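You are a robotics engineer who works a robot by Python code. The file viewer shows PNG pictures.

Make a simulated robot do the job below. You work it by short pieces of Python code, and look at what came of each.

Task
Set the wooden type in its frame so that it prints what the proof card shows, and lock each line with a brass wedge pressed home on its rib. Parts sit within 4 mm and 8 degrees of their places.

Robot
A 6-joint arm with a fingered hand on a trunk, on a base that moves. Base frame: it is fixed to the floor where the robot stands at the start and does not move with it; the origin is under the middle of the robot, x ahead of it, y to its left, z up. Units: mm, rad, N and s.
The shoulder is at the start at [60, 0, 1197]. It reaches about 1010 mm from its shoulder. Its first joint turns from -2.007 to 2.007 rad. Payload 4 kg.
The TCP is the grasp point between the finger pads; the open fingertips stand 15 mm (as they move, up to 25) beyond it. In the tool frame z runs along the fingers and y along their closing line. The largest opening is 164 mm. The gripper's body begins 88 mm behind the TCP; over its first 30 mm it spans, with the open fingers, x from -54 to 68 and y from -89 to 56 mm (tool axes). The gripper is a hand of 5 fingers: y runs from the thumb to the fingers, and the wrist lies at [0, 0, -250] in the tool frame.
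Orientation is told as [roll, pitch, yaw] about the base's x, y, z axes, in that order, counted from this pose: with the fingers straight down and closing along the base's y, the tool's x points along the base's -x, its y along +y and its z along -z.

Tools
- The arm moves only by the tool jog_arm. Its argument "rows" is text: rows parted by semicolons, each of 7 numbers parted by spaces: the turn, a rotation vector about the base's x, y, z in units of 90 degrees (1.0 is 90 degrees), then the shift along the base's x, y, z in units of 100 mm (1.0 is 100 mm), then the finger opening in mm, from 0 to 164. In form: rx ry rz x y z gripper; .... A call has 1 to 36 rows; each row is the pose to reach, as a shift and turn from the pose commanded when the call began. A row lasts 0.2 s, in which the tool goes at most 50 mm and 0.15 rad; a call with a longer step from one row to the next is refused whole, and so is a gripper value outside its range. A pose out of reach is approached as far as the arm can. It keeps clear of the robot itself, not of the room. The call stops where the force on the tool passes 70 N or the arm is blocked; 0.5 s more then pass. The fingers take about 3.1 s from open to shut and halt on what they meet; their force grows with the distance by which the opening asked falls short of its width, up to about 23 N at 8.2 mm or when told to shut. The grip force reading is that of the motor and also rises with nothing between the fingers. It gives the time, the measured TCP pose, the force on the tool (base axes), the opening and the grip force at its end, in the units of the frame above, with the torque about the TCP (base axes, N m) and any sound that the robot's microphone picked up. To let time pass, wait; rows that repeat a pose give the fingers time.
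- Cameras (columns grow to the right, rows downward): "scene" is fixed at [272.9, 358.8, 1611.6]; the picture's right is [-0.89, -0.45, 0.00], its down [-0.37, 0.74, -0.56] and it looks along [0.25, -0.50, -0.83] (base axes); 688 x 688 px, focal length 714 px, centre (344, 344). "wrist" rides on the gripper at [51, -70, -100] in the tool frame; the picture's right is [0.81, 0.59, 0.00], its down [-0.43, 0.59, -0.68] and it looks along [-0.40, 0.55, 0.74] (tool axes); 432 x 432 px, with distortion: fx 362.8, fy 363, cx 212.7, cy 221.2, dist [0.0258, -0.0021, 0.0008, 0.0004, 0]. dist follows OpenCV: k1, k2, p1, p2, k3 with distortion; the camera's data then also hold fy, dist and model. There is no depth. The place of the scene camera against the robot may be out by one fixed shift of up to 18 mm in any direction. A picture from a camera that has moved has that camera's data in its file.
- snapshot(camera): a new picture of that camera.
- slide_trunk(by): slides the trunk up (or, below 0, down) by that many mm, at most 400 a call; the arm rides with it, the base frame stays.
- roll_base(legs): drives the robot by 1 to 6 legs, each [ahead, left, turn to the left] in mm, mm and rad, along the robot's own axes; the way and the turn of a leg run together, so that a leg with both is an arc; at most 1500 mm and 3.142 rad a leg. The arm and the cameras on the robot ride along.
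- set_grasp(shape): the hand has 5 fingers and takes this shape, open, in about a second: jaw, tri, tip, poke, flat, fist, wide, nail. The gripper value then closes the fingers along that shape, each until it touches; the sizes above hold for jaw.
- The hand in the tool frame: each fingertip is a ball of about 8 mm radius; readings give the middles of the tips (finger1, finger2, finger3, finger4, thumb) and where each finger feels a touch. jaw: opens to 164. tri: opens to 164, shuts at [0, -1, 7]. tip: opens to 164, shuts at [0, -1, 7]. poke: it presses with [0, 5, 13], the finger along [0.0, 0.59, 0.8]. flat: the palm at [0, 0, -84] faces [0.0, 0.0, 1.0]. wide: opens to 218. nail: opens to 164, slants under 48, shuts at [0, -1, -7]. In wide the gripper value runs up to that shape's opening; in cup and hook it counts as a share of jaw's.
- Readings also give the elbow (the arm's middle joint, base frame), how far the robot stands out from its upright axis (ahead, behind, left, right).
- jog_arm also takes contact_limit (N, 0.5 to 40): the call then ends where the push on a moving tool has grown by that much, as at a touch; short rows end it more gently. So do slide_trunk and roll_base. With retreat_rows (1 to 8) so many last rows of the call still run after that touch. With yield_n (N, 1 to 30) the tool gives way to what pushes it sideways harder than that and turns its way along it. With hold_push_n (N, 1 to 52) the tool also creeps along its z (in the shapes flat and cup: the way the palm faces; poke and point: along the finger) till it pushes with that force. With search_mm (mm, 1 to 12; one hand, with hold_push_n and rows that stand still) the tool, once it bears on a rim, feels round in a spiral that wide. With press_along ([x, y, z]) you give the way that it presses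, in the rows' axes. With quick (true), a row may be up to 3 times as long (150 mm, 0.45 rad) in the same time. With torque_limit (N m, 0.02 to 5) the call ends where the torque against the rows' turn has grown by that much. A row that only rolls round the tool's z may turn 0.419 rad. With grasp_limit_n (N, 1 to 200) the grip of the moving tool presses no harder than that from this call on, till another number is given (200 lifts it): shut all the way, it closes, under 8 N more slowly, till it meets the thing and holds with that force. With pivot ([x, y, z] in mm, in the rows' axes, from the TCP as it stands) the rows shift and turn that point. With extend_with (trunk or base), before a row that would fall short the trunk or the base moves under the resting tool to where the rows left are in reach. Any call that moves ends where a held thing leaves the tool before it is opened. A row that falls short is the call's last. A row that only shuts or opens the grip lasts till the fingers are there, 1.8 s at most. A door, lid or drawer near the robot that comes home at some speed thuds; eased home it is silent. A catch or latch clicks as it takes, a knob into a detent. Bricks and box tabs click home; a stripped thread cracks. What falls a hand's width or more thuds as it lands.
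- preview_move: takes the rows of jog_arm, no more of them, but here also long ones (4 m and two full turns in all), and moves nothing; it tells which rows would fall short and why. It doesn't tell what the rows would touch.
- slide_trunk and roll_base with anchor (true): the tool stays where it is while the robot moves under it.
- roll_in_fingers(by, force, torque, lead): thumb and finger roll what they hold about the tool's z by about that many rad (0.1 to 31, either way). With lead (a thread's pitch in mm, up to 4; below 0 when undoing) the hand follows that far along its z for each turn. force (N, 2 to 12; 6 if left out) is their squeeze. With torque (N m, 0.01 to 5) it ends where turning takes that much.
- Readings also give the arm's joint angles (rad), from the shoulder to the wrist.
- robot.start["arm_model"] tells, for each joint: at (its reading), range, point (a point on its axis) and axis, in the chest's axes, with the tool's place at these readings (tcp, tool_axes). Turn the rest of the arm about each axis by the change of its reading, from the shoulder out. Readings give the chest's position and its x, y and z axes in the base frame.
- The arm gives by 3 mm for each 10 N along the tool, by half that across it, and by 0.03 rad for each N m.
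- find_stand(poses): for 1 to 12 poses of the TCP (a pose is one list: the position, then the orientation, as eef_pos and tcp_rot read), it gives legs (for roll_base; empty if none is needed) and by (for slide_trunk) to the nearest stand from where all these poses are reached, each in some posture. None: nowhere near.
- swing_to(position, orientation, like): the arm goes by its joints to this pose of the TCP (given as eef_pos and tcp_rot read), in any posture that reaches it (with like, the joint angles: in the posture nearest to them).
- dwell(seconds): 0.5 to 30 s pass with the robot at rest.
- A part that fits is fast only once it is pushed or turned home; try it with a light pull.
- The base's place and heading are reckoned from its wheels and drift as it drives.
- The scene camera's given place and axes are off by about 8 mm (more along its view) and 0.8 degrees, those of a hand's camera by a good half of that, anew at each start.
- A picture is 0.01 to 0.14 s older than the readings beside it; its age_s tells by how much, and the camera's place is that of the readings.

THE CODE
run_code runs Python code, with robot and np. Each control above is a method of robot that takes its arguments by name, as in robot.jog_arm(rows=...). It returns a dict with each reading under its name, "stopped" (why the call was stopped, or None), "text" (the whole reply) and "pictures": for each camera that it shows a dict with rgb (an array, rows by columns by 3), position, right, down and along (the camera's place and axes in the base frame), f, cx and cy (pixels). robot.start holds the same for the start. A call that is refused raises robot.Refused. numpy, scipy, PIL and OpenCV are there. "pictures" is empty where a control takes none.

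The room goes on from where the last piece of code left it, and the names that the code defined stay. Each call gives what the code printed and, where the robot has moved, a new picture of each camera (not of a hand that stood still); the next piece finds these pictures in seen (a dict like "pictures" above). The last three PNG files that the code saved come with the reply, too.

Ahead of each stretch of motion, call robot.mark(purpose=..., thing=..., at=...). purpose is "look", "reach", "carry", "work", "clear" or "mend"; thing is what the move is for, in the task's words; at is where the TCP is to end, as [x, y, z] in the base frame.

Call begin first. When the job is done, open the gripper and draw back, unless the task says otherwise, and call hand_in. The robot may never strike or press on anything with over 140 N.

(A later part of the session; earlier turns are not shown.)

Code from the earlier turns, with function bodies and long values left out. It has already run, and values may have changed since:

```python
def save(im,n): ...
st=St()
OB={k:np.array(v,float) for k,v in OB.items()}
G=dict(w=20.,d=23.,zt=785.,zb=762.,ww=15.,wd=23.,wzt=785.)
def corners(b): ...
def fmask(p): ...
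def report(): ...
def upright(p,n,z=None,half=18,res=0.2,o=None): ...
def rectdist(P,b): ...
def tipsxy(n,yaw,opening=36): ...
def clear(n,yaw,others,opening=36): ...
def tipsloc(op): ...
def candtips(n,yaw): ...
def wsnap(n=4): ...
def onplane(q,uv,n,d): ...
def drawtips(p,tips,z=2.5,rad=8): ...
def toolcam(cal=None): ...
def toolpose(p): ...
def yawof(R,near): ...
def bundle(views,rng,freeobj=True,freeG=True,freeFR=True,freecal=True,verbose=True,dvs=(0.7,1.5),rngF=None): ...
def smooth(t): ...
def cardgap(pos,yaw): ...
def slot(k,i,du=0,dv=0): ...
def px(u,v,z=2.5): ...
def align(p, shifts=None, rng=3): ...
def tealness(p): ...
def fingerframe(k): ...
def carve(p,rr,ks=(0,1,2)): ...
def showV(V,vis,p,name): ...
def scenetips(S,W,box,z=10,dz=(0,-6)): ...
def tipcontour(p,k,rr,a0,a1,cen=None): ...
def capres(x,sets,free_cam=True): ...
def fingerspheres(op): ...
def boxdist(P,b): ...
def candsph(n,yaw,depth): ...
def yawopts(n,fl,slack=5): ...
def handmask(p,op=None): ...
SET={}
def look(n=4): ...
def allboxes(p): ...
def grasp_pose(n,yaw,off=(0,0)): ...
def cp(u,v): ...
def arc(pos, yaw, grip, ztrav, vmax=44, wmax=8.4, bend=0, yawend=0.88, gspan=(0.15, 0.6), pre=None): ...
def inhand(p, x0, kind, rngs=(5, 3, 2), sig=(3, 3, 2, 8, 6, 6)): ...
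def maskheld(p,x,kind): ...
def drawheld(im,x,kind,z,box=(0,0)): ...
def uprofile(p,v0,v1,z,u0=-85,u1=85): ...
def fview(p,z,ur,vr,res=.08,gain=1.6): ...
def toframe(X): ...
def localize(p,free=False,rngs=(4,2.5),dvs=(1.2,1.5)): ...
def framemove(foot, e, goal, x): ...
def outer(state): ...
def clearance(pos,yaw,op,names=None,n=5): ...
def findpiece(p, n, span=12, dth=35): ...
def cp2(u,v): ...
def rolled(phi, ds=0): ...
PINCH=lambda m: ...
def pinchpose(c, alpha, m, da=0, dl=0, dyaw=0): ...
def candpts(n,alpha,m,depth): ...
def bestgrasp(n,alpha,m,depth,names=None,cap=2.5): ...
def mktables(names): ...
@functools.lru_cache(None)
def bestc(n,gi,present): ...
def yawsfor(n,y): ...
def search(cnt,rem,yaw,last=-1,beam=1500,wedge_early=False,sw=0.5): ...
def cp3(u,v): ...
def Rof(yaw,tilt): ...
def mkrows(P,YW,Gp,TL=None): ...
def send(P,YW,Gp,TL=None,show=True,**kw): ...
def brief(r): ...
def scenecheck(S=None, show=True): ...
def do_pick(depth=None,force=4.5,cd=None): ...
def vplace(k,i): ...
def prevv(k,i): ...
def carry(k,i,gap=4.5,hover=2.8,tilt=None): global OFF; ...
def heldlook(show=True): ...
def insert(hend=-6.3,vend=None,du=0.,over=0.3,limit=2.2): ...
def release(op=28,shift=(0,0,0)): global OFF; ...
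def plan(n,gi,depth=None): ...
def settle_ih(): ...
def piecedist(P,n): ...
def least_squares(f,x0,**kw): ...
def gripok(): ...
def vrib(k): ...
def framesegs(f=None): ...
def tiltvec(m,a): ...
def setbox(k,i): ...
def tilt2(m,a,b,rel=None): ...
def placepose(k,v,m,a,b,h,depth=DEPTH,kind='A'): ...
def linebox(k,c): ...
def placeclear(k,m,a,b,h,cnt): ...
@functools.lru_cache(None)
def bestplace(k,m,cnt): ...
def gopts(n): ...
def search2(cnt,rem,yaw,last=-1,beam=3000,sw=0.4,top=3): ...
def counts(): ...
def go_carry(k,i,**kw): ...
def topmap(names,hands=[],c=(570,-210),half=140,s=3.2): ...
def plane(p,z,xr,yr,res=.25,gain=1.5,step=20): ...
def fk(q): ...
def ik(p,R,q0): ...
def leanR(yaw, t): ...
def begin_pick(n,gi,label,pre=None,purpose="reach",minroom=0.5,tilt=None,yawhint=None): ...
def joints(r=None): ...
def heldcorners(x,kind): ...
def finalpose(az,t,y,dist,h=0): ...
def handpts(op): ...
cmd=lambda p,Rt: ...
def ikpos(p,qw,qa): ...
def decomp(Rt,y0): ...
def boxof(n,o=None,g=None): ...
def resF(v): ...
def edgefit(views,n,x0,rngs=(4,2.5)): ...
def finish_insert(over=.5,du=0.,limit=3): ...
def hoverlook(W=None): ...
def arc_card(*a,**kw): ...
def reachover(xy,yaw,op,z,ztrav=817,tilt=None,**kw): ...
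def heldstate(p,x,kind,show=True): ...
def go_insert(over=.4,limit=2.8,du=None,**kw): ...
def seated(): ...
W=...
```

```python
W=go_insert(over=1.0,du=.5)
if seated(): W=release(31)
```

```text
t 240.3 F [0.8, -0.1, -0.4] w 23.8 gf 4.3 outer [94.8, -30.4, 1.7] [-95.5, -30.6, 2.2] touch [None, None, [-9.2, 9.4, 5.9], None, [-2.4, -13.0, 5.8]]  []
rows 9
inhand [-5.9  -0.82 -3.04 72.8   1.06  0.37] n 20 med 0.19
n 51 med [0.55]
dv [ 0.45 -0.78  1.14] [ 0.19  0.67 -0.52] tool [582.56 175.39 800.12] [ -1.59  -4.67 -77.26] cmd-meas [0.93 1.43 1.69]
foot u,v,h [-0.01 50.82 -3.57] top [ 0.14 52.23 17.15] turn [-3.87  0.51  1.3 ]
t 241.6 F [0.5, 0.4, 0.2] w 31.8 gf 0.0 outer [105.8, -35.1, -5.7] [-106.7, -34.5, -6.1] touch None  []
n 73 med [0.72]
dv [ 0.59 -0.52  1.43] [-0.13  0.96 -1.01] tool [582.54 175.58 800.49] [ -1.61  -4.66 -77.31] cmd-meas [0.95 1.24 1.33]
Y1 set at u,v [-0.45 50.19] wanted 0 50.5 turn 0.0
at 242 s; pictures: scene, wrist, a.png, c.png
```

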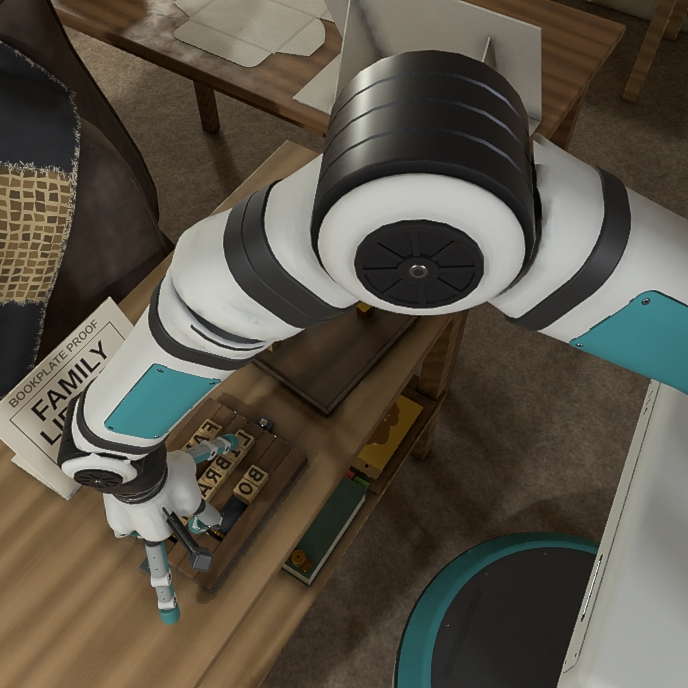

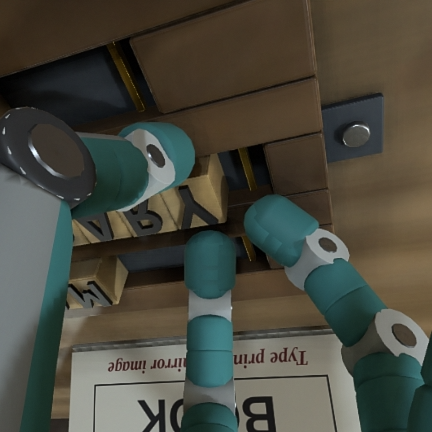

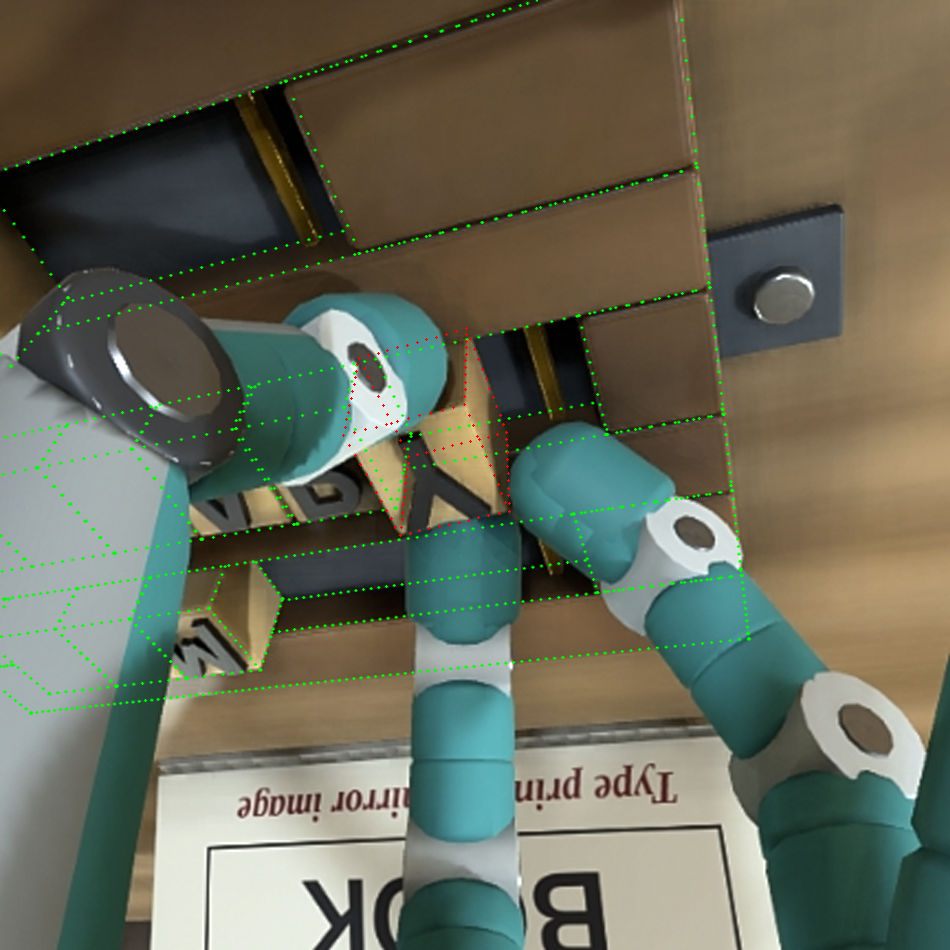

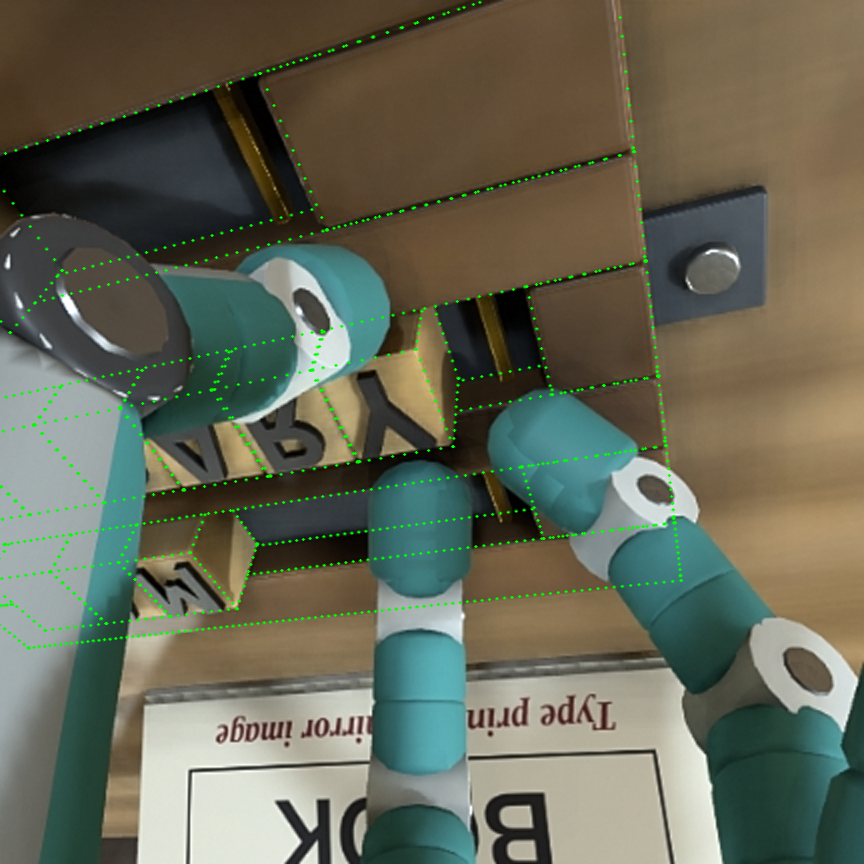

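```python
W_LIB=W
rem=[n for n in OB if n not in SET]; TB=mktables(rem); bestc.cache_clear()
res=search2(counts(),rem,st.yaw,1,top=3)
for b in res[:1]:
    print(round(b[0],1))
    for s in b[5]: print(s)
for n in ('I1','O1','K'):
    for gi in range(len(gopts(n))): plan(n,gi)
```

```text
19.6
('I1', 0, 3, 3, -115, 66, 1.5, 9.0, 9.0, (3.0, -3.0, -4.0, 31.0), (0, 3, -5), (0.3, 1.3, 16.1, 8.5))
('O1', 2, 2, 2, 27, -78, 2.1, 9.0, 9.0, (1.0, -3.0, 12.0, 31.0), (0, -3, -5), (0.3, 1.3, 28.4, 8.5))
('K', 2, 3, 0, -266, -78, 2.3, 9.0, 9.0, (0.0, 0.0, 0.0, 29.0), (0, -3, -5), (0.3, 1.3, 16.1, 8.5))
('L1', 0, 4, 1, -119, 66, 2.0, 9.0, 9.0, (3.0, -3.0, -4.0, 33.0), (5, 3, -5), (0.3, 0.8, 3.8, 14.5))
('Y2', 0, 5, 0, 1, -78, 2.3, 9.0, 9.0, (0.0, 0.0, 0.0, 29.0), (5, 5, -3), (0.6, 0.9, 4.7, 20.9))
('W2', 1, 7, 0, -30, -78, 2.1, 9.0, 9.0, (0.0, 0.0, 0.0, 29.0), (5, 0, -4), (11.8, 0.8, 3.4, 18.4))
('W1', 2, 4, 0, -90, -78, 2.1, 9.0, 9.0, (0.0, 0.0, 0.0, 29.0), (3, -3, -4), (0.7, 2.0, 2.2, 14.1))
('W3', 0, 6, 1, -38, 66, 2.1, 9.0, 9.0, (0.0, 0.0, 0.0, 29.0), (5, 3, -4), (0.5, 1.5, 3.3, 15.2))
I1 0 (array([  3. ,   4. , -12. ,  27.5]), np.float64(-0.2), np.float64(22.0), np.float64(34.5)) [-87.] ([(-0.2, 'K'), (0.1, 'I1'), (0.9, 'W1')], [(22.0, 'L1'), (49.3, 'W2')], [(34.5, 'L1'), (47.8, 'O1')])
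I1 1 (array([-4., -3., 12., 26.]), np.float64(-4.6), np.float64(44.3), np.float64(48.2)) [] ([(-4.6, 'W1'), (-4.1, 'I1'), (-4.1, 'O1')], [(44.3, 'L1'), (75.1, 'W1')], [(48.2, 'L1'), (57.5, 'W1')])
I1 2 (array([-1., -3., -4., 31.]), np.float64(1.5), np.float64(66.9), np.float64(49.8)) [-259.] ([(1.5, 'K'), (1.8, 'O1'), (2.0, 'I1')], [(66.9, 'W1'), (68.6, 'O1')], [(49.8, 'W1'), (52.7, 'O1')])
I1 3 (array([ 3., -3., -4., 31.]), np.float64(1.5), np.float64(36.7), np.float64(41.3)) [-115.] ([(1.5, 'I1'), (1.7, 'O1'), (1.8, 'K')], [(36.7, 'W3'), (41.9, 'W2')], [(41.3, 'W3'), (46.0, 'L1')])
O1 0 (array([ 1.,  0.,  0., 26.]), np.float64(-4.2), np.float64(76.5), np.float64(59.7)) [-165.] ([(-4.2, 'K'), (-4.1, 'I1'), (-4.1, 'W1')], [(76.5, 'W1'), (87.8, 'K')], [(59.7, 'W1'), (71.2, 'K')])
O1 1 (array([ 3.,  4., 12., 26.]), np.float64(-0.9), np.float64(62.8), np.float64(47.0)) [-9.] ([(-0.9, 'K'), (-0.7, 'O1'), (3.3, 'W1')], [(62.8, 'I1'), (71.0, 'W3')], [(47.0, 'I1'), (54.2, 'W1')])
O1 2 (array([ 4., -2.,  8., 33.]), np.float64(1.1), np.float64(16.5), np.float64(26.4)) [23.] ([(1.1, 'I1'), (1.1, 'K'), (1.1, 'O1')], [(16.5, 'W3'), (59.3, 'W1')], [(26.4, 'W3'), (42.2, 'W1')])
O1 3 (array([-2.,  0., 12., 33.]), np.float64(1.0), np.float64(58.0), np.float64(41.1)) [-189.] ([(1.0, 'O1'), (1.2, 'I1'), (1.2, 'K')], [(58.0, 'W1'), (71.4, 'I1')], [(41.1, 'W1'), (56.1, 'I1')])
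K 0 (array([  1.,   4., -12.,  31.]), np.float64(2.6), np.float64(1.2), np.float64(5.9)) [] ([(2.6, 'I1'), (3.1, 'K'), (22.3, 'O1')], [(1.2, 'L1'), (31.8, 'W2')], [(5.9, 'L1'), (23.7, 'W1')])
K 1 (array([  0.,   4., -12.,  31.]), np.float64(2.4), np.float64(9.6), np.float64(-5.2)) [-134.] ([(2.4, 'I1'), (3.3, 'K'), (22.4, 'O1')], [(9.6, 'W3'), (40.7, 'W1')], [(-5.2, 'W3'), (24.0, 'W1')])
at 242 s; pictures: none, as the robot has not moved
```

```python
W=begin_pick('I1',3,'wooden type I'); save(upright(W,'I1'),'b.png')
```

```text
I1 plan (array([ 3., -3., -4., 31.]), np.float64(1.5), np.float64(36.7), np.float64(41.3)) yaw -115
rows 13 card 44
t 244.7 F [0.2, -0.7, 0.7] w 32.2 gf 0.0 outer [113.2, -36.8, -10.5] [-105.7, -34.3, -4.2] touch None  []
n 38 med [0.31]
dv [0.34 1.   0.69] [ 0.14 -0.15  0.05] tool [ 654.09 -148.64  808.96] [  -0.23   -0.05 -114.64] cmd-meas [2.08 2.78 3.5 ]
I1 shift [ 0.08  0.08 -1.62]
at 245 s; pictures: scene, wrist, a.png, b.png
```

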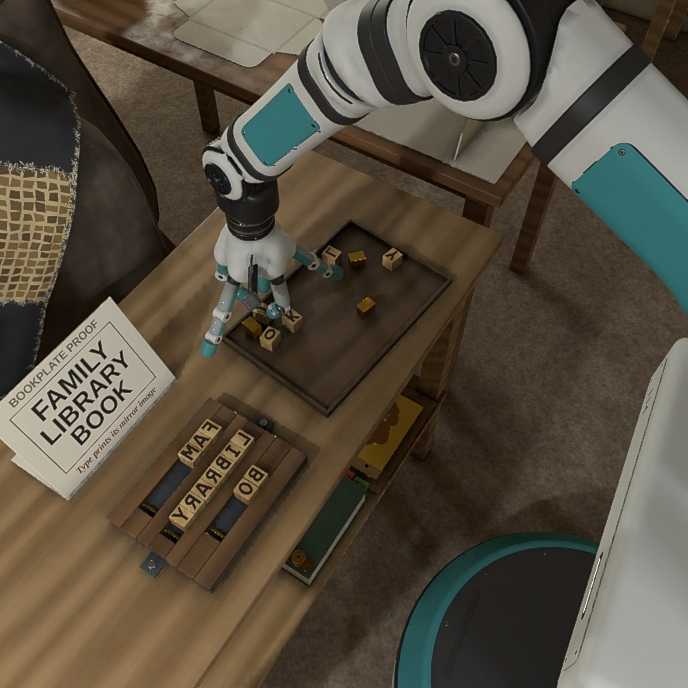

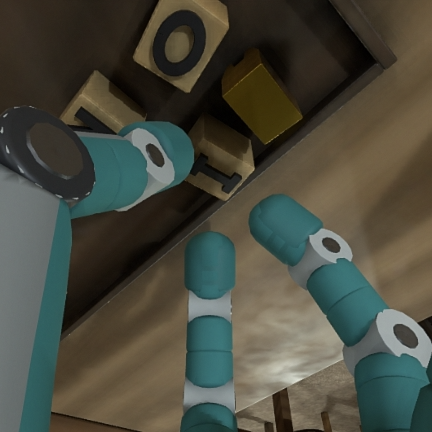

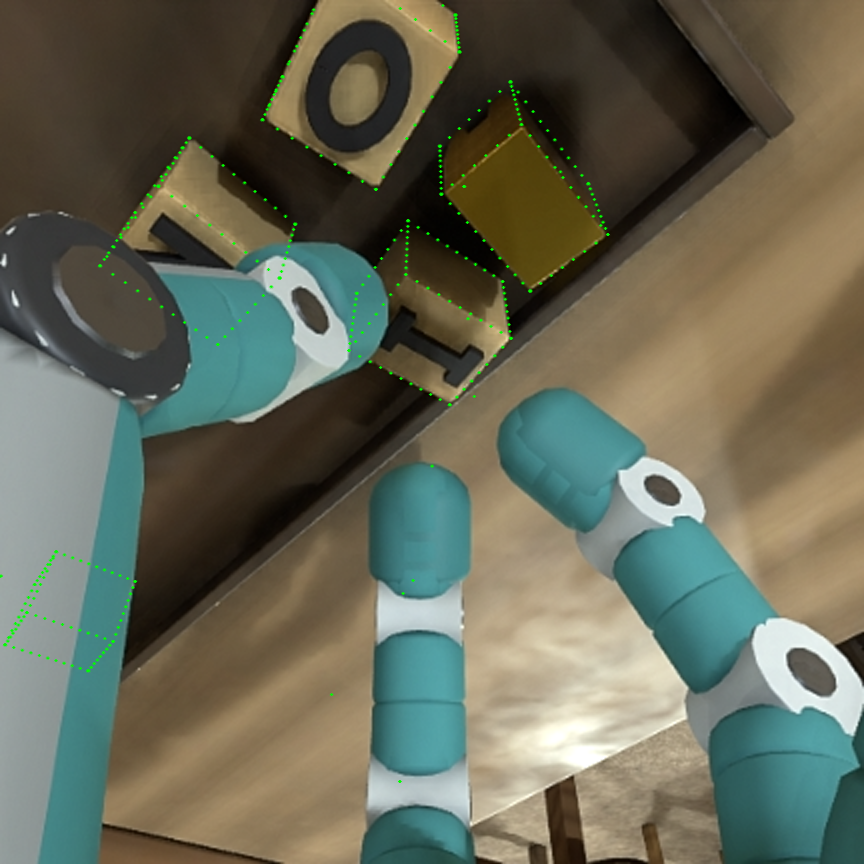

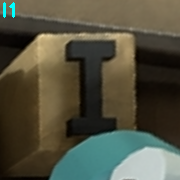

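```python
print(st.pos-np.array(st.last['eef_pos']))
W=do_pick(depth=3.1)
if W is not None and gripok():
    settle_ih(); W=go_carry(0,3)
```

```text
[3.07 2.35 4.35]
descend (np.float64(3.5), np.float64(-3.0), np.float64(-2.0)) room 1.7
t 246.1 F [0.8, 0.1, -0.1] w 32.2 gf 0.0 outer [113.2, -36.8, -10.5] [-105.7, -34.3, -4.2] touch None  []
t 247.2 F [0.3, 0.2, -0.2] w 24.8 gf 3.5 outer [105.8, -33.7, -5.2] [-103.4, -32.8, -2.2] touch [None, [9.2, 10.1, 6.3], [-5.1, 13.2, 6.3], None, [1.5, -13.1, 6.2]]  []
inhand [  1.26  -0.3   -2.83 107.79  -0.15   2.46] n 18 med 0.19
expected [  2.75  -0.07  -3.9  108.     0.     0.  ]
n 22 med [0.41]
dv [0.85 0.75 1.13] [ 0.13 -0.21 -0.03] tool [ 656.68 -145.93  792.  ] [  -0.3    -0.04 -114.65] cmd-meas [1.34 1.24 1.88]
place (0.375, (0, 3, -5), (0.3, 1.3, 16.1, 8.5))
rows 34 card 28
t 254.3 F [-0.9, 0.3, 0.1] w 24.4 gf 3.2 outer [100.8, -32.7, -1.9] [-100.8, -33.1, -0.9] touch [None, [9.2, 10.2, 6.8], [-4.8, 13.7, 6.3], None, [2.8, -12.5, 5.4]]  []
inhand [  0.82   0.14  -2.01 110.06   1.28   0.66] n 19 med 0.23
n 104 med [0.44]
dv [-0.4   1.11  0.64] [-1.18 -0.61 -2.3 ] tool [622.25 121.11 807.82] [ 3.23  0.98 66.34] cmd-meas [ 2.17 -0.42  2.4 ]
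foot u,v,h [42.85  6.69  2.6 ] top [43.82  7.13 23.34] turn [-1.09  2.71  2.24]
at 254 s; pictures: scene, wrist, a.png
```

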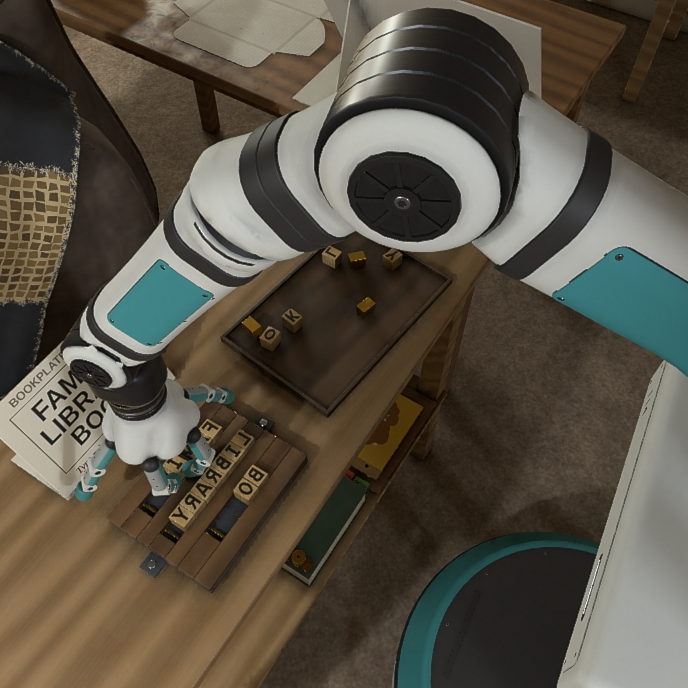

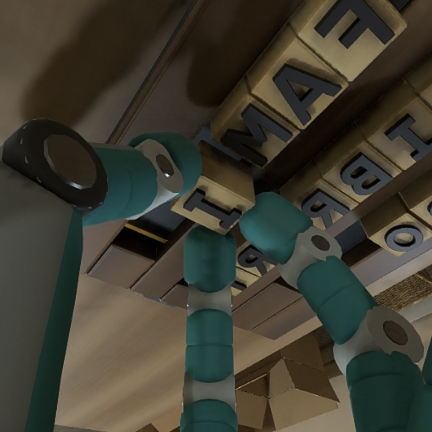

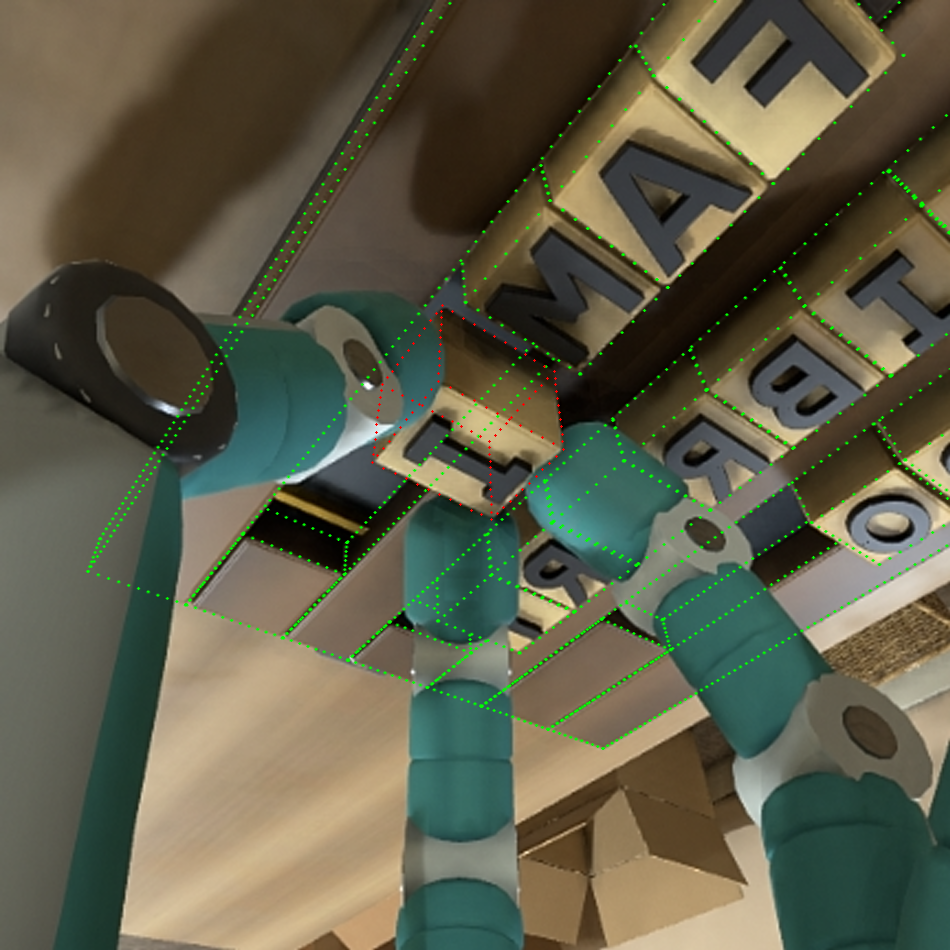

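```python
W=go_insert(du=-.6)
if seated(): W=release(30,(1.3,.3,0.3))
```

```text
t 256.4 F [-0.4, 1.7, 0.0] w 24.4 gf 3.4 outer [100.8, -32.7, -1.9] [-100.8, -33.1, -0.9] touch [None, [9.0, 9.7, 6.8], [-4.5, 13.0, 6.6], None, [2.1, -13.0, 6.1]]  []
rows 8
inhand [  0.5    0.48  -1.83 110.76   0.13   0.52] n 17 med 0.25
n 112 med [0.52]
dv [-0.51  1.79  1.11] [-1.   -2.5  -0.92] tool [622.59 114.8  800.94] [ 3.2   1.1  64.57] cmd-meas [ 1.75 -0.76  1.07]
foot u,v,h [43.51  1.27 -4.44] top [44.54  1.3  16.3 ] turn [-0.03  2.86  1.17]
t 257.6 F [1.1, -1.1, -0.7] w 27.6 gf 0.1 outer [100.8, -32.7, -1.9] [-100.8, -33.1, -0.9] touch None  []
n 126 med [0.54]
dv [-0.49  1.4   0.48] [-0.77  1.12 -0.5 ] tool [623.07 113.92 801.32] [ 3.05  0.96 64.53] cmd-meas [2.59 0.28 0.99]
I1 set at u,v [43.58  2.52] wanted 44 0.5 turn -3.2
at 258 s; pictures: scene, wrist, a.png, c.png
```

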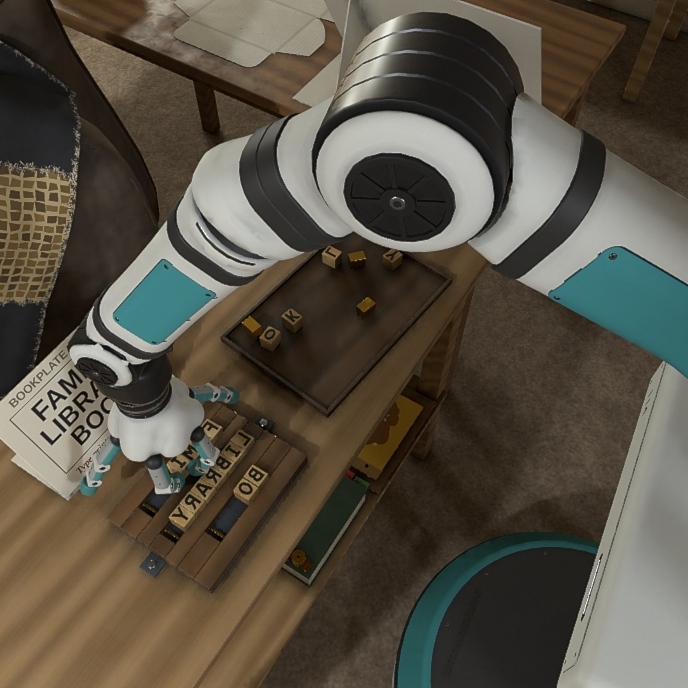

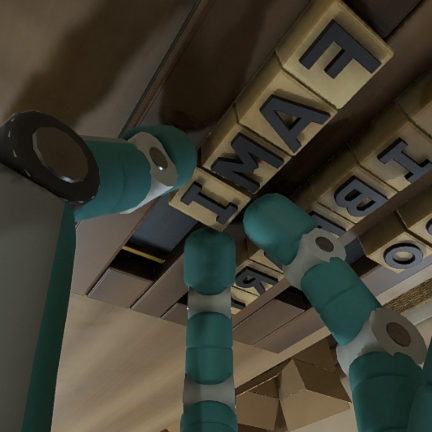

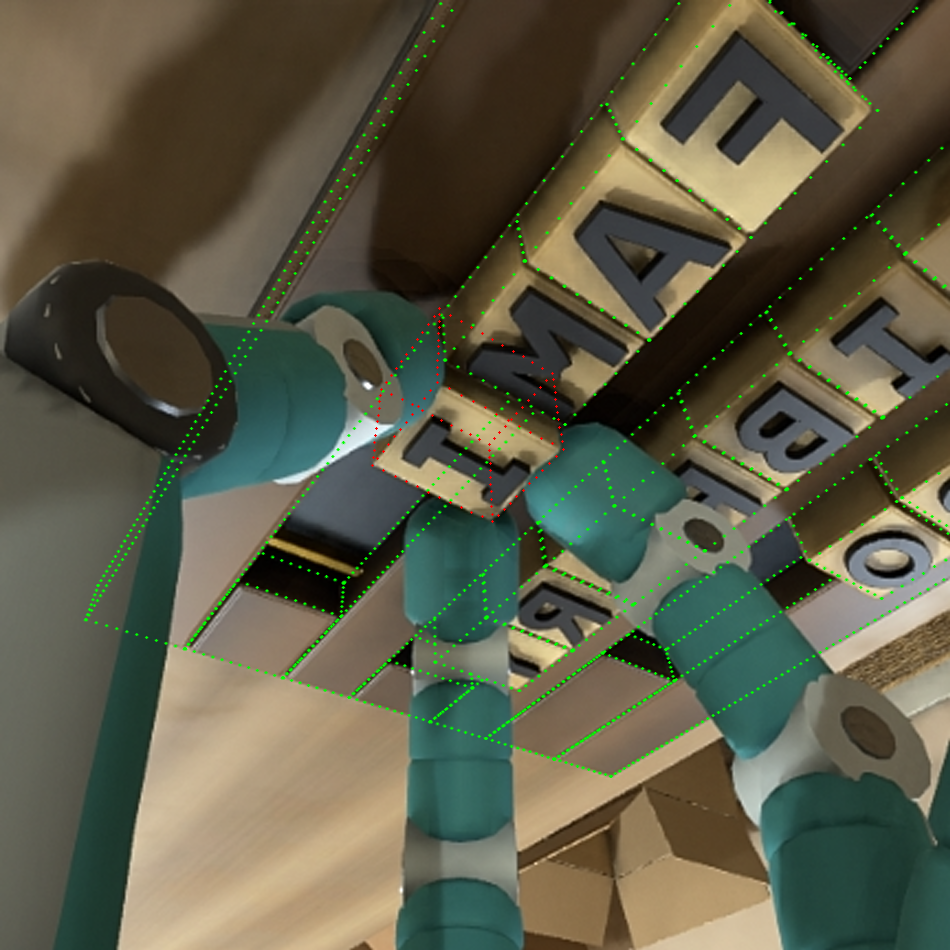

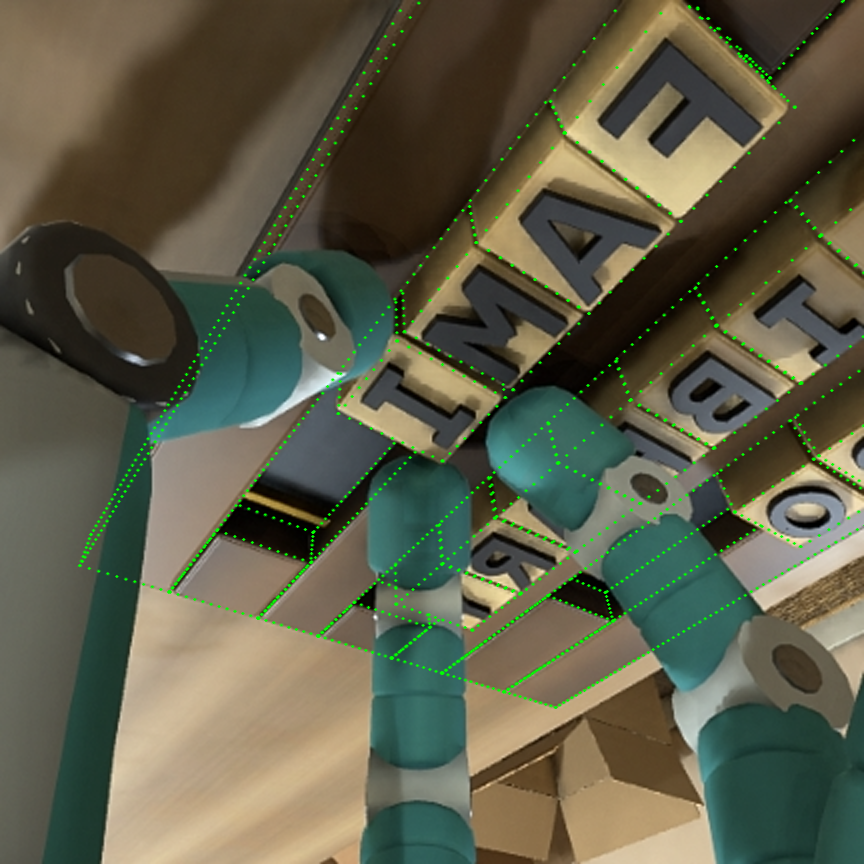

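```python
W=begin_pick('O1',2,'wooden type O'); save(upright(W,'O1'),'b.png')
```

```text
O1 plan (array([ 2., -3., 12., 33.]), np.float64(2.6), np.float64(11.8), np.float64(21.2)) yaw 27
rows 10 card 19
t 260.3 F [0.0, -0.1, 0.4] w 32.1 gf 0.1 outer [112.2, -36.1, -9.8] [-111.9, -36.1, -10.6] touch None  []
n 28 med [0.44]
dv [ 0.94 -0.09 -0.03] [ 0.17 -0.31  0.77] tool [ 620.97 -111.85  810.66] [ 0.28  0.17 27.34] cmd-meas [1.05 1.91 1.5 ]
O1 shift [ 0.02  0.17 -0.65]
at 260 s; pictures: scene, wrist, a.png, b.png
```

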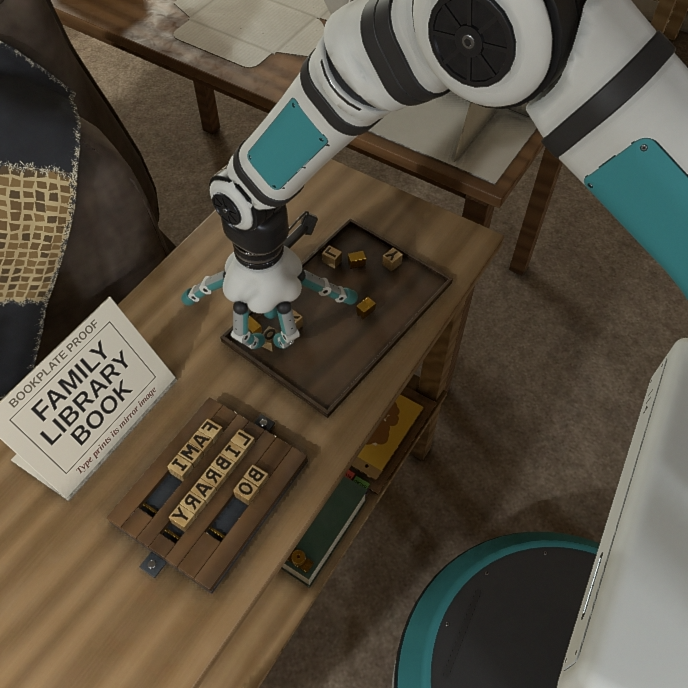

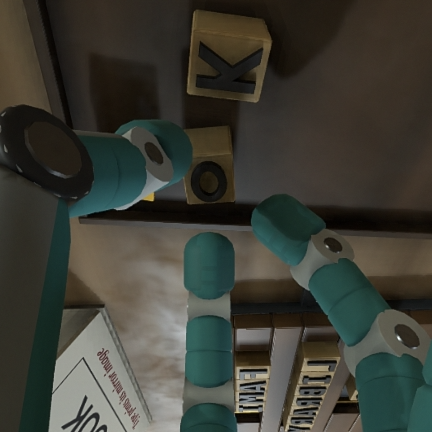

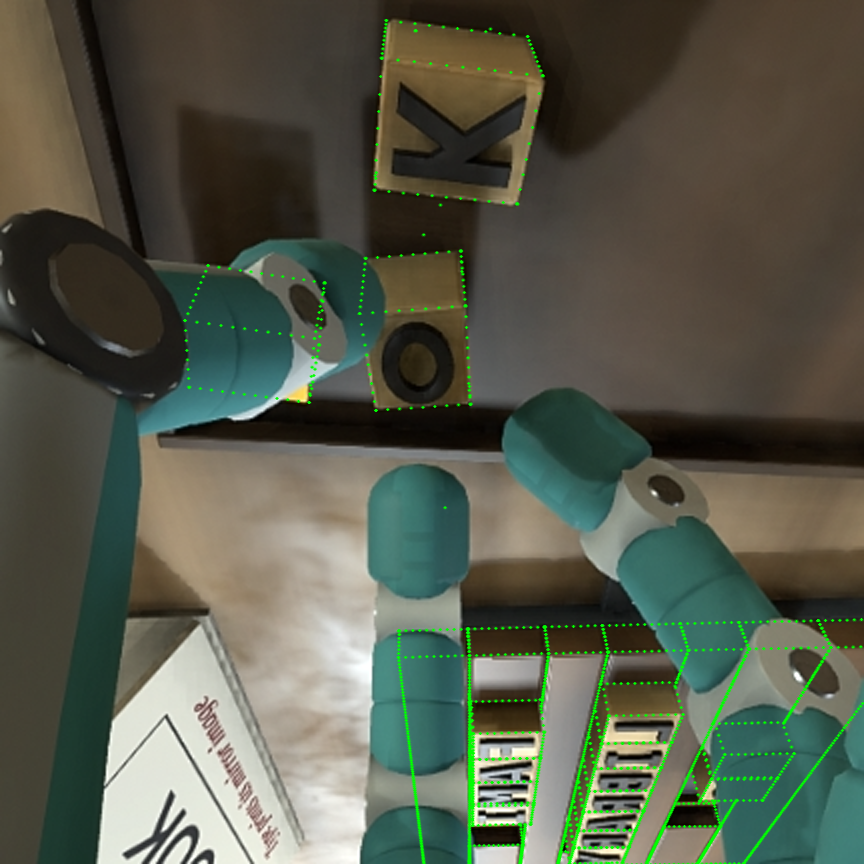

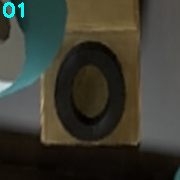

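```python
n='O1'; al=gopts(n)[2][0]; z=G['zt']-4
for da,dl,dy,op_ in ((0,-.5,0,22.5),(1,-1.7,6,22.5),(2,0,0,32),(3,-1,4,32),(2,-3,12,32)):
    xy,yaw=pinchpose(OB[n],al,1,da,dl,dy); print(da,dl,dy,op_,clearance(np.r_[xy,z],yaw,op_,n=3)[0])
W=do_pick()
if W is not None and gripok():
    settle_ih(); W=go_carry(2,2)
```

```text
0 -0.5 0 22.5 [(-2.3, 'K'), (-0.8, 'O1'), (13.5, 'W1')]
1 -1.7 6 22.5 [(-0.5, 'O1'), (-0.0, 'K'), (10.0, 'W1')]
2 0 0 32 [(-3.8, 'K'), (3.3, 'O1'), (14.6, 'W1')]
3 -1 4 32 [(-1.8, 'K'), (2.0, 'O1'), (11.7, 'W1')]
2 -3 12 32 [(2.2, 'O1'), (2.4, 'K'), (8.8, 'W1')]
descend (np.float64(2.0), np.float64(-3.0), np.float64(12.0)) room 2.2
t 261.7 F [-0.2, 0.2, -0.1] w 32.1 gf 0.1 outer [112.2, -36.1, -9.8] [-111.9, -36.1, -10.6] touch None  []
t 262.8 F [0.1, 0.7, 0.1] w 23.4 gf 3.2 outer [104.7, -33.9, -5.0] [-105.1, -34.5, -5.3] touch [None, [3.3, 10.9, 6.0], [-7.9, 10.2, 6.8], None, [-2.7, -14.3, 5.7]]  []
inhand [  -2.28    0.23   -4.1  -114.88   -0.88    0.04] n 23 med 0.21
expected [  -2.75   -0.07   -4.   -108.      0.      0.  ]
n 15 med [0.68]
dv [-0.89 -0.42  0.2 ] [-0.06 -0.46  0.49] tool [ 619.42 -109.63  789.73] [ 0.22  0.37 26.5 ] cmd-meas [1.   1.62 1.82]
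place (0.375, (0, -3, -5), (0.3, 1.3, 28.4, 8.5))
rows 21 card 70
t 267.5 F [-0.2, -0.3, 0.2] w 23.5 gf 3.0 outer [99.1, -33.4, -1.0] [-101.5, -33.0, -1.1] touch [None, [2.8, 9.7, 5.8], [-9.0, 10.4, 6.5], None, [-2.8, -13.6, 6.4]]  []
inhand [  -2.64   -0.55   -4.62 -117.2    -0.5    -0.53] n 22 med 0.2
n 107 med [0.43]
dv [ 1.9   1.24 -1.25] [-0.1  -0.69  2.72] tool [533.18 130.46 805.56] [  2.57  -1.37 -70.27] cmd-meas [0.46 1.53 2.28]
foot u,v,h [-44.21   5.59   2.96] top [-45.07   5.45  23.71] turn [ 0.46 -2.38 -1.57]
at 268 s; pictures: scene, wrist, a.png
```

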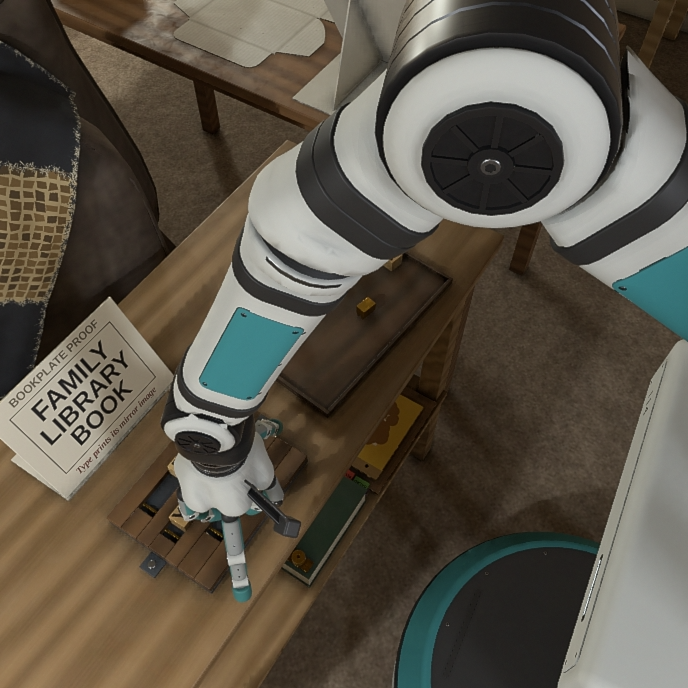

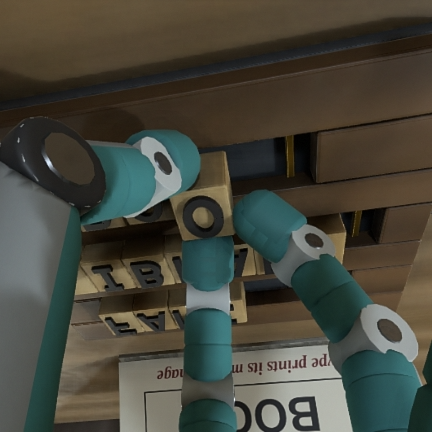

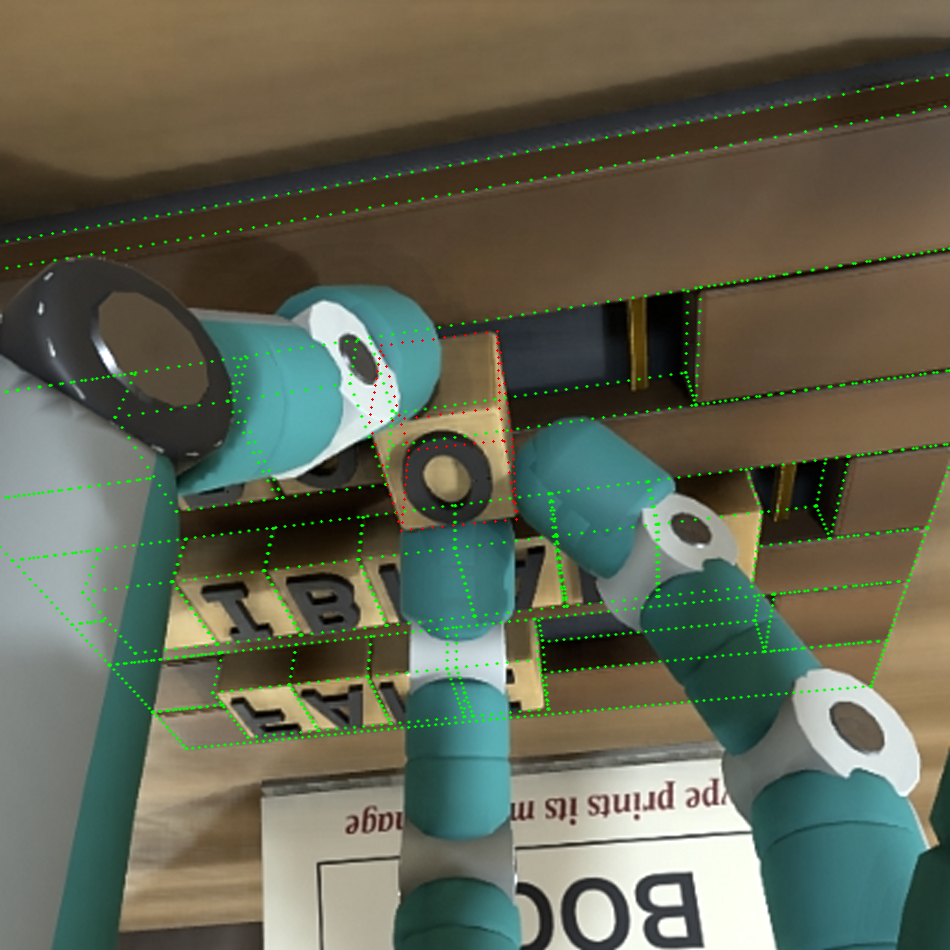

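```python
W=go_insert(du=1.0)
if seated(): W=release(30,(-1.3,.3,0.3))
```

```text
t 269.6 F [0.1, -0.1, 0.2] w 23.5 gf 2.5 outer [99.1, -33.4, -1.0] [-101.5, -33.0, -1.1] touch [None, [4.6, 10.6, 6.5], [-9.4, 9.3, 7.1], None, [-3.3, -13.9, 6.6]]  []
rows 8
inhand [  -2.62   -0.58   -4.71 -117.16   -0.93   -0.12] n 19 med 0.31
n 108 med [0.47]
dv [ 0.66  2.04 -1.37] [-0.14 -0.53  2.63] tool [533.6  125.58 798.03] [  2.45  -1.41 -69.27] cmd-meas [0.62 0.79 2.47]
foot u,v,h [-43.16   0.93  -4.48] top [-44.15   0.65  16.27] turn [ 0.79 -2.7  -0.53]
t 271.1 F [-0.4, 0.3, -0.4] w 30.4 gf 0.1 outer [110.9, -36.6, -10.2] [-110.8, -36.1, -9.8] touch None  []
n 97 med [0.69]
dv [ 0.27  1.17 -0.14] [-0.36 -0.69  0.84] tool [532.45 126.51 799.01] [  2.43  -1.28 -69.39] cmd-meas [0.5  0.29 1.79]
O1 set at u,v [-44.48   1.59] wanted -44 0.5 turn -1.2
at 271 s; pictures: scene, wrist, a.png, c.png
```

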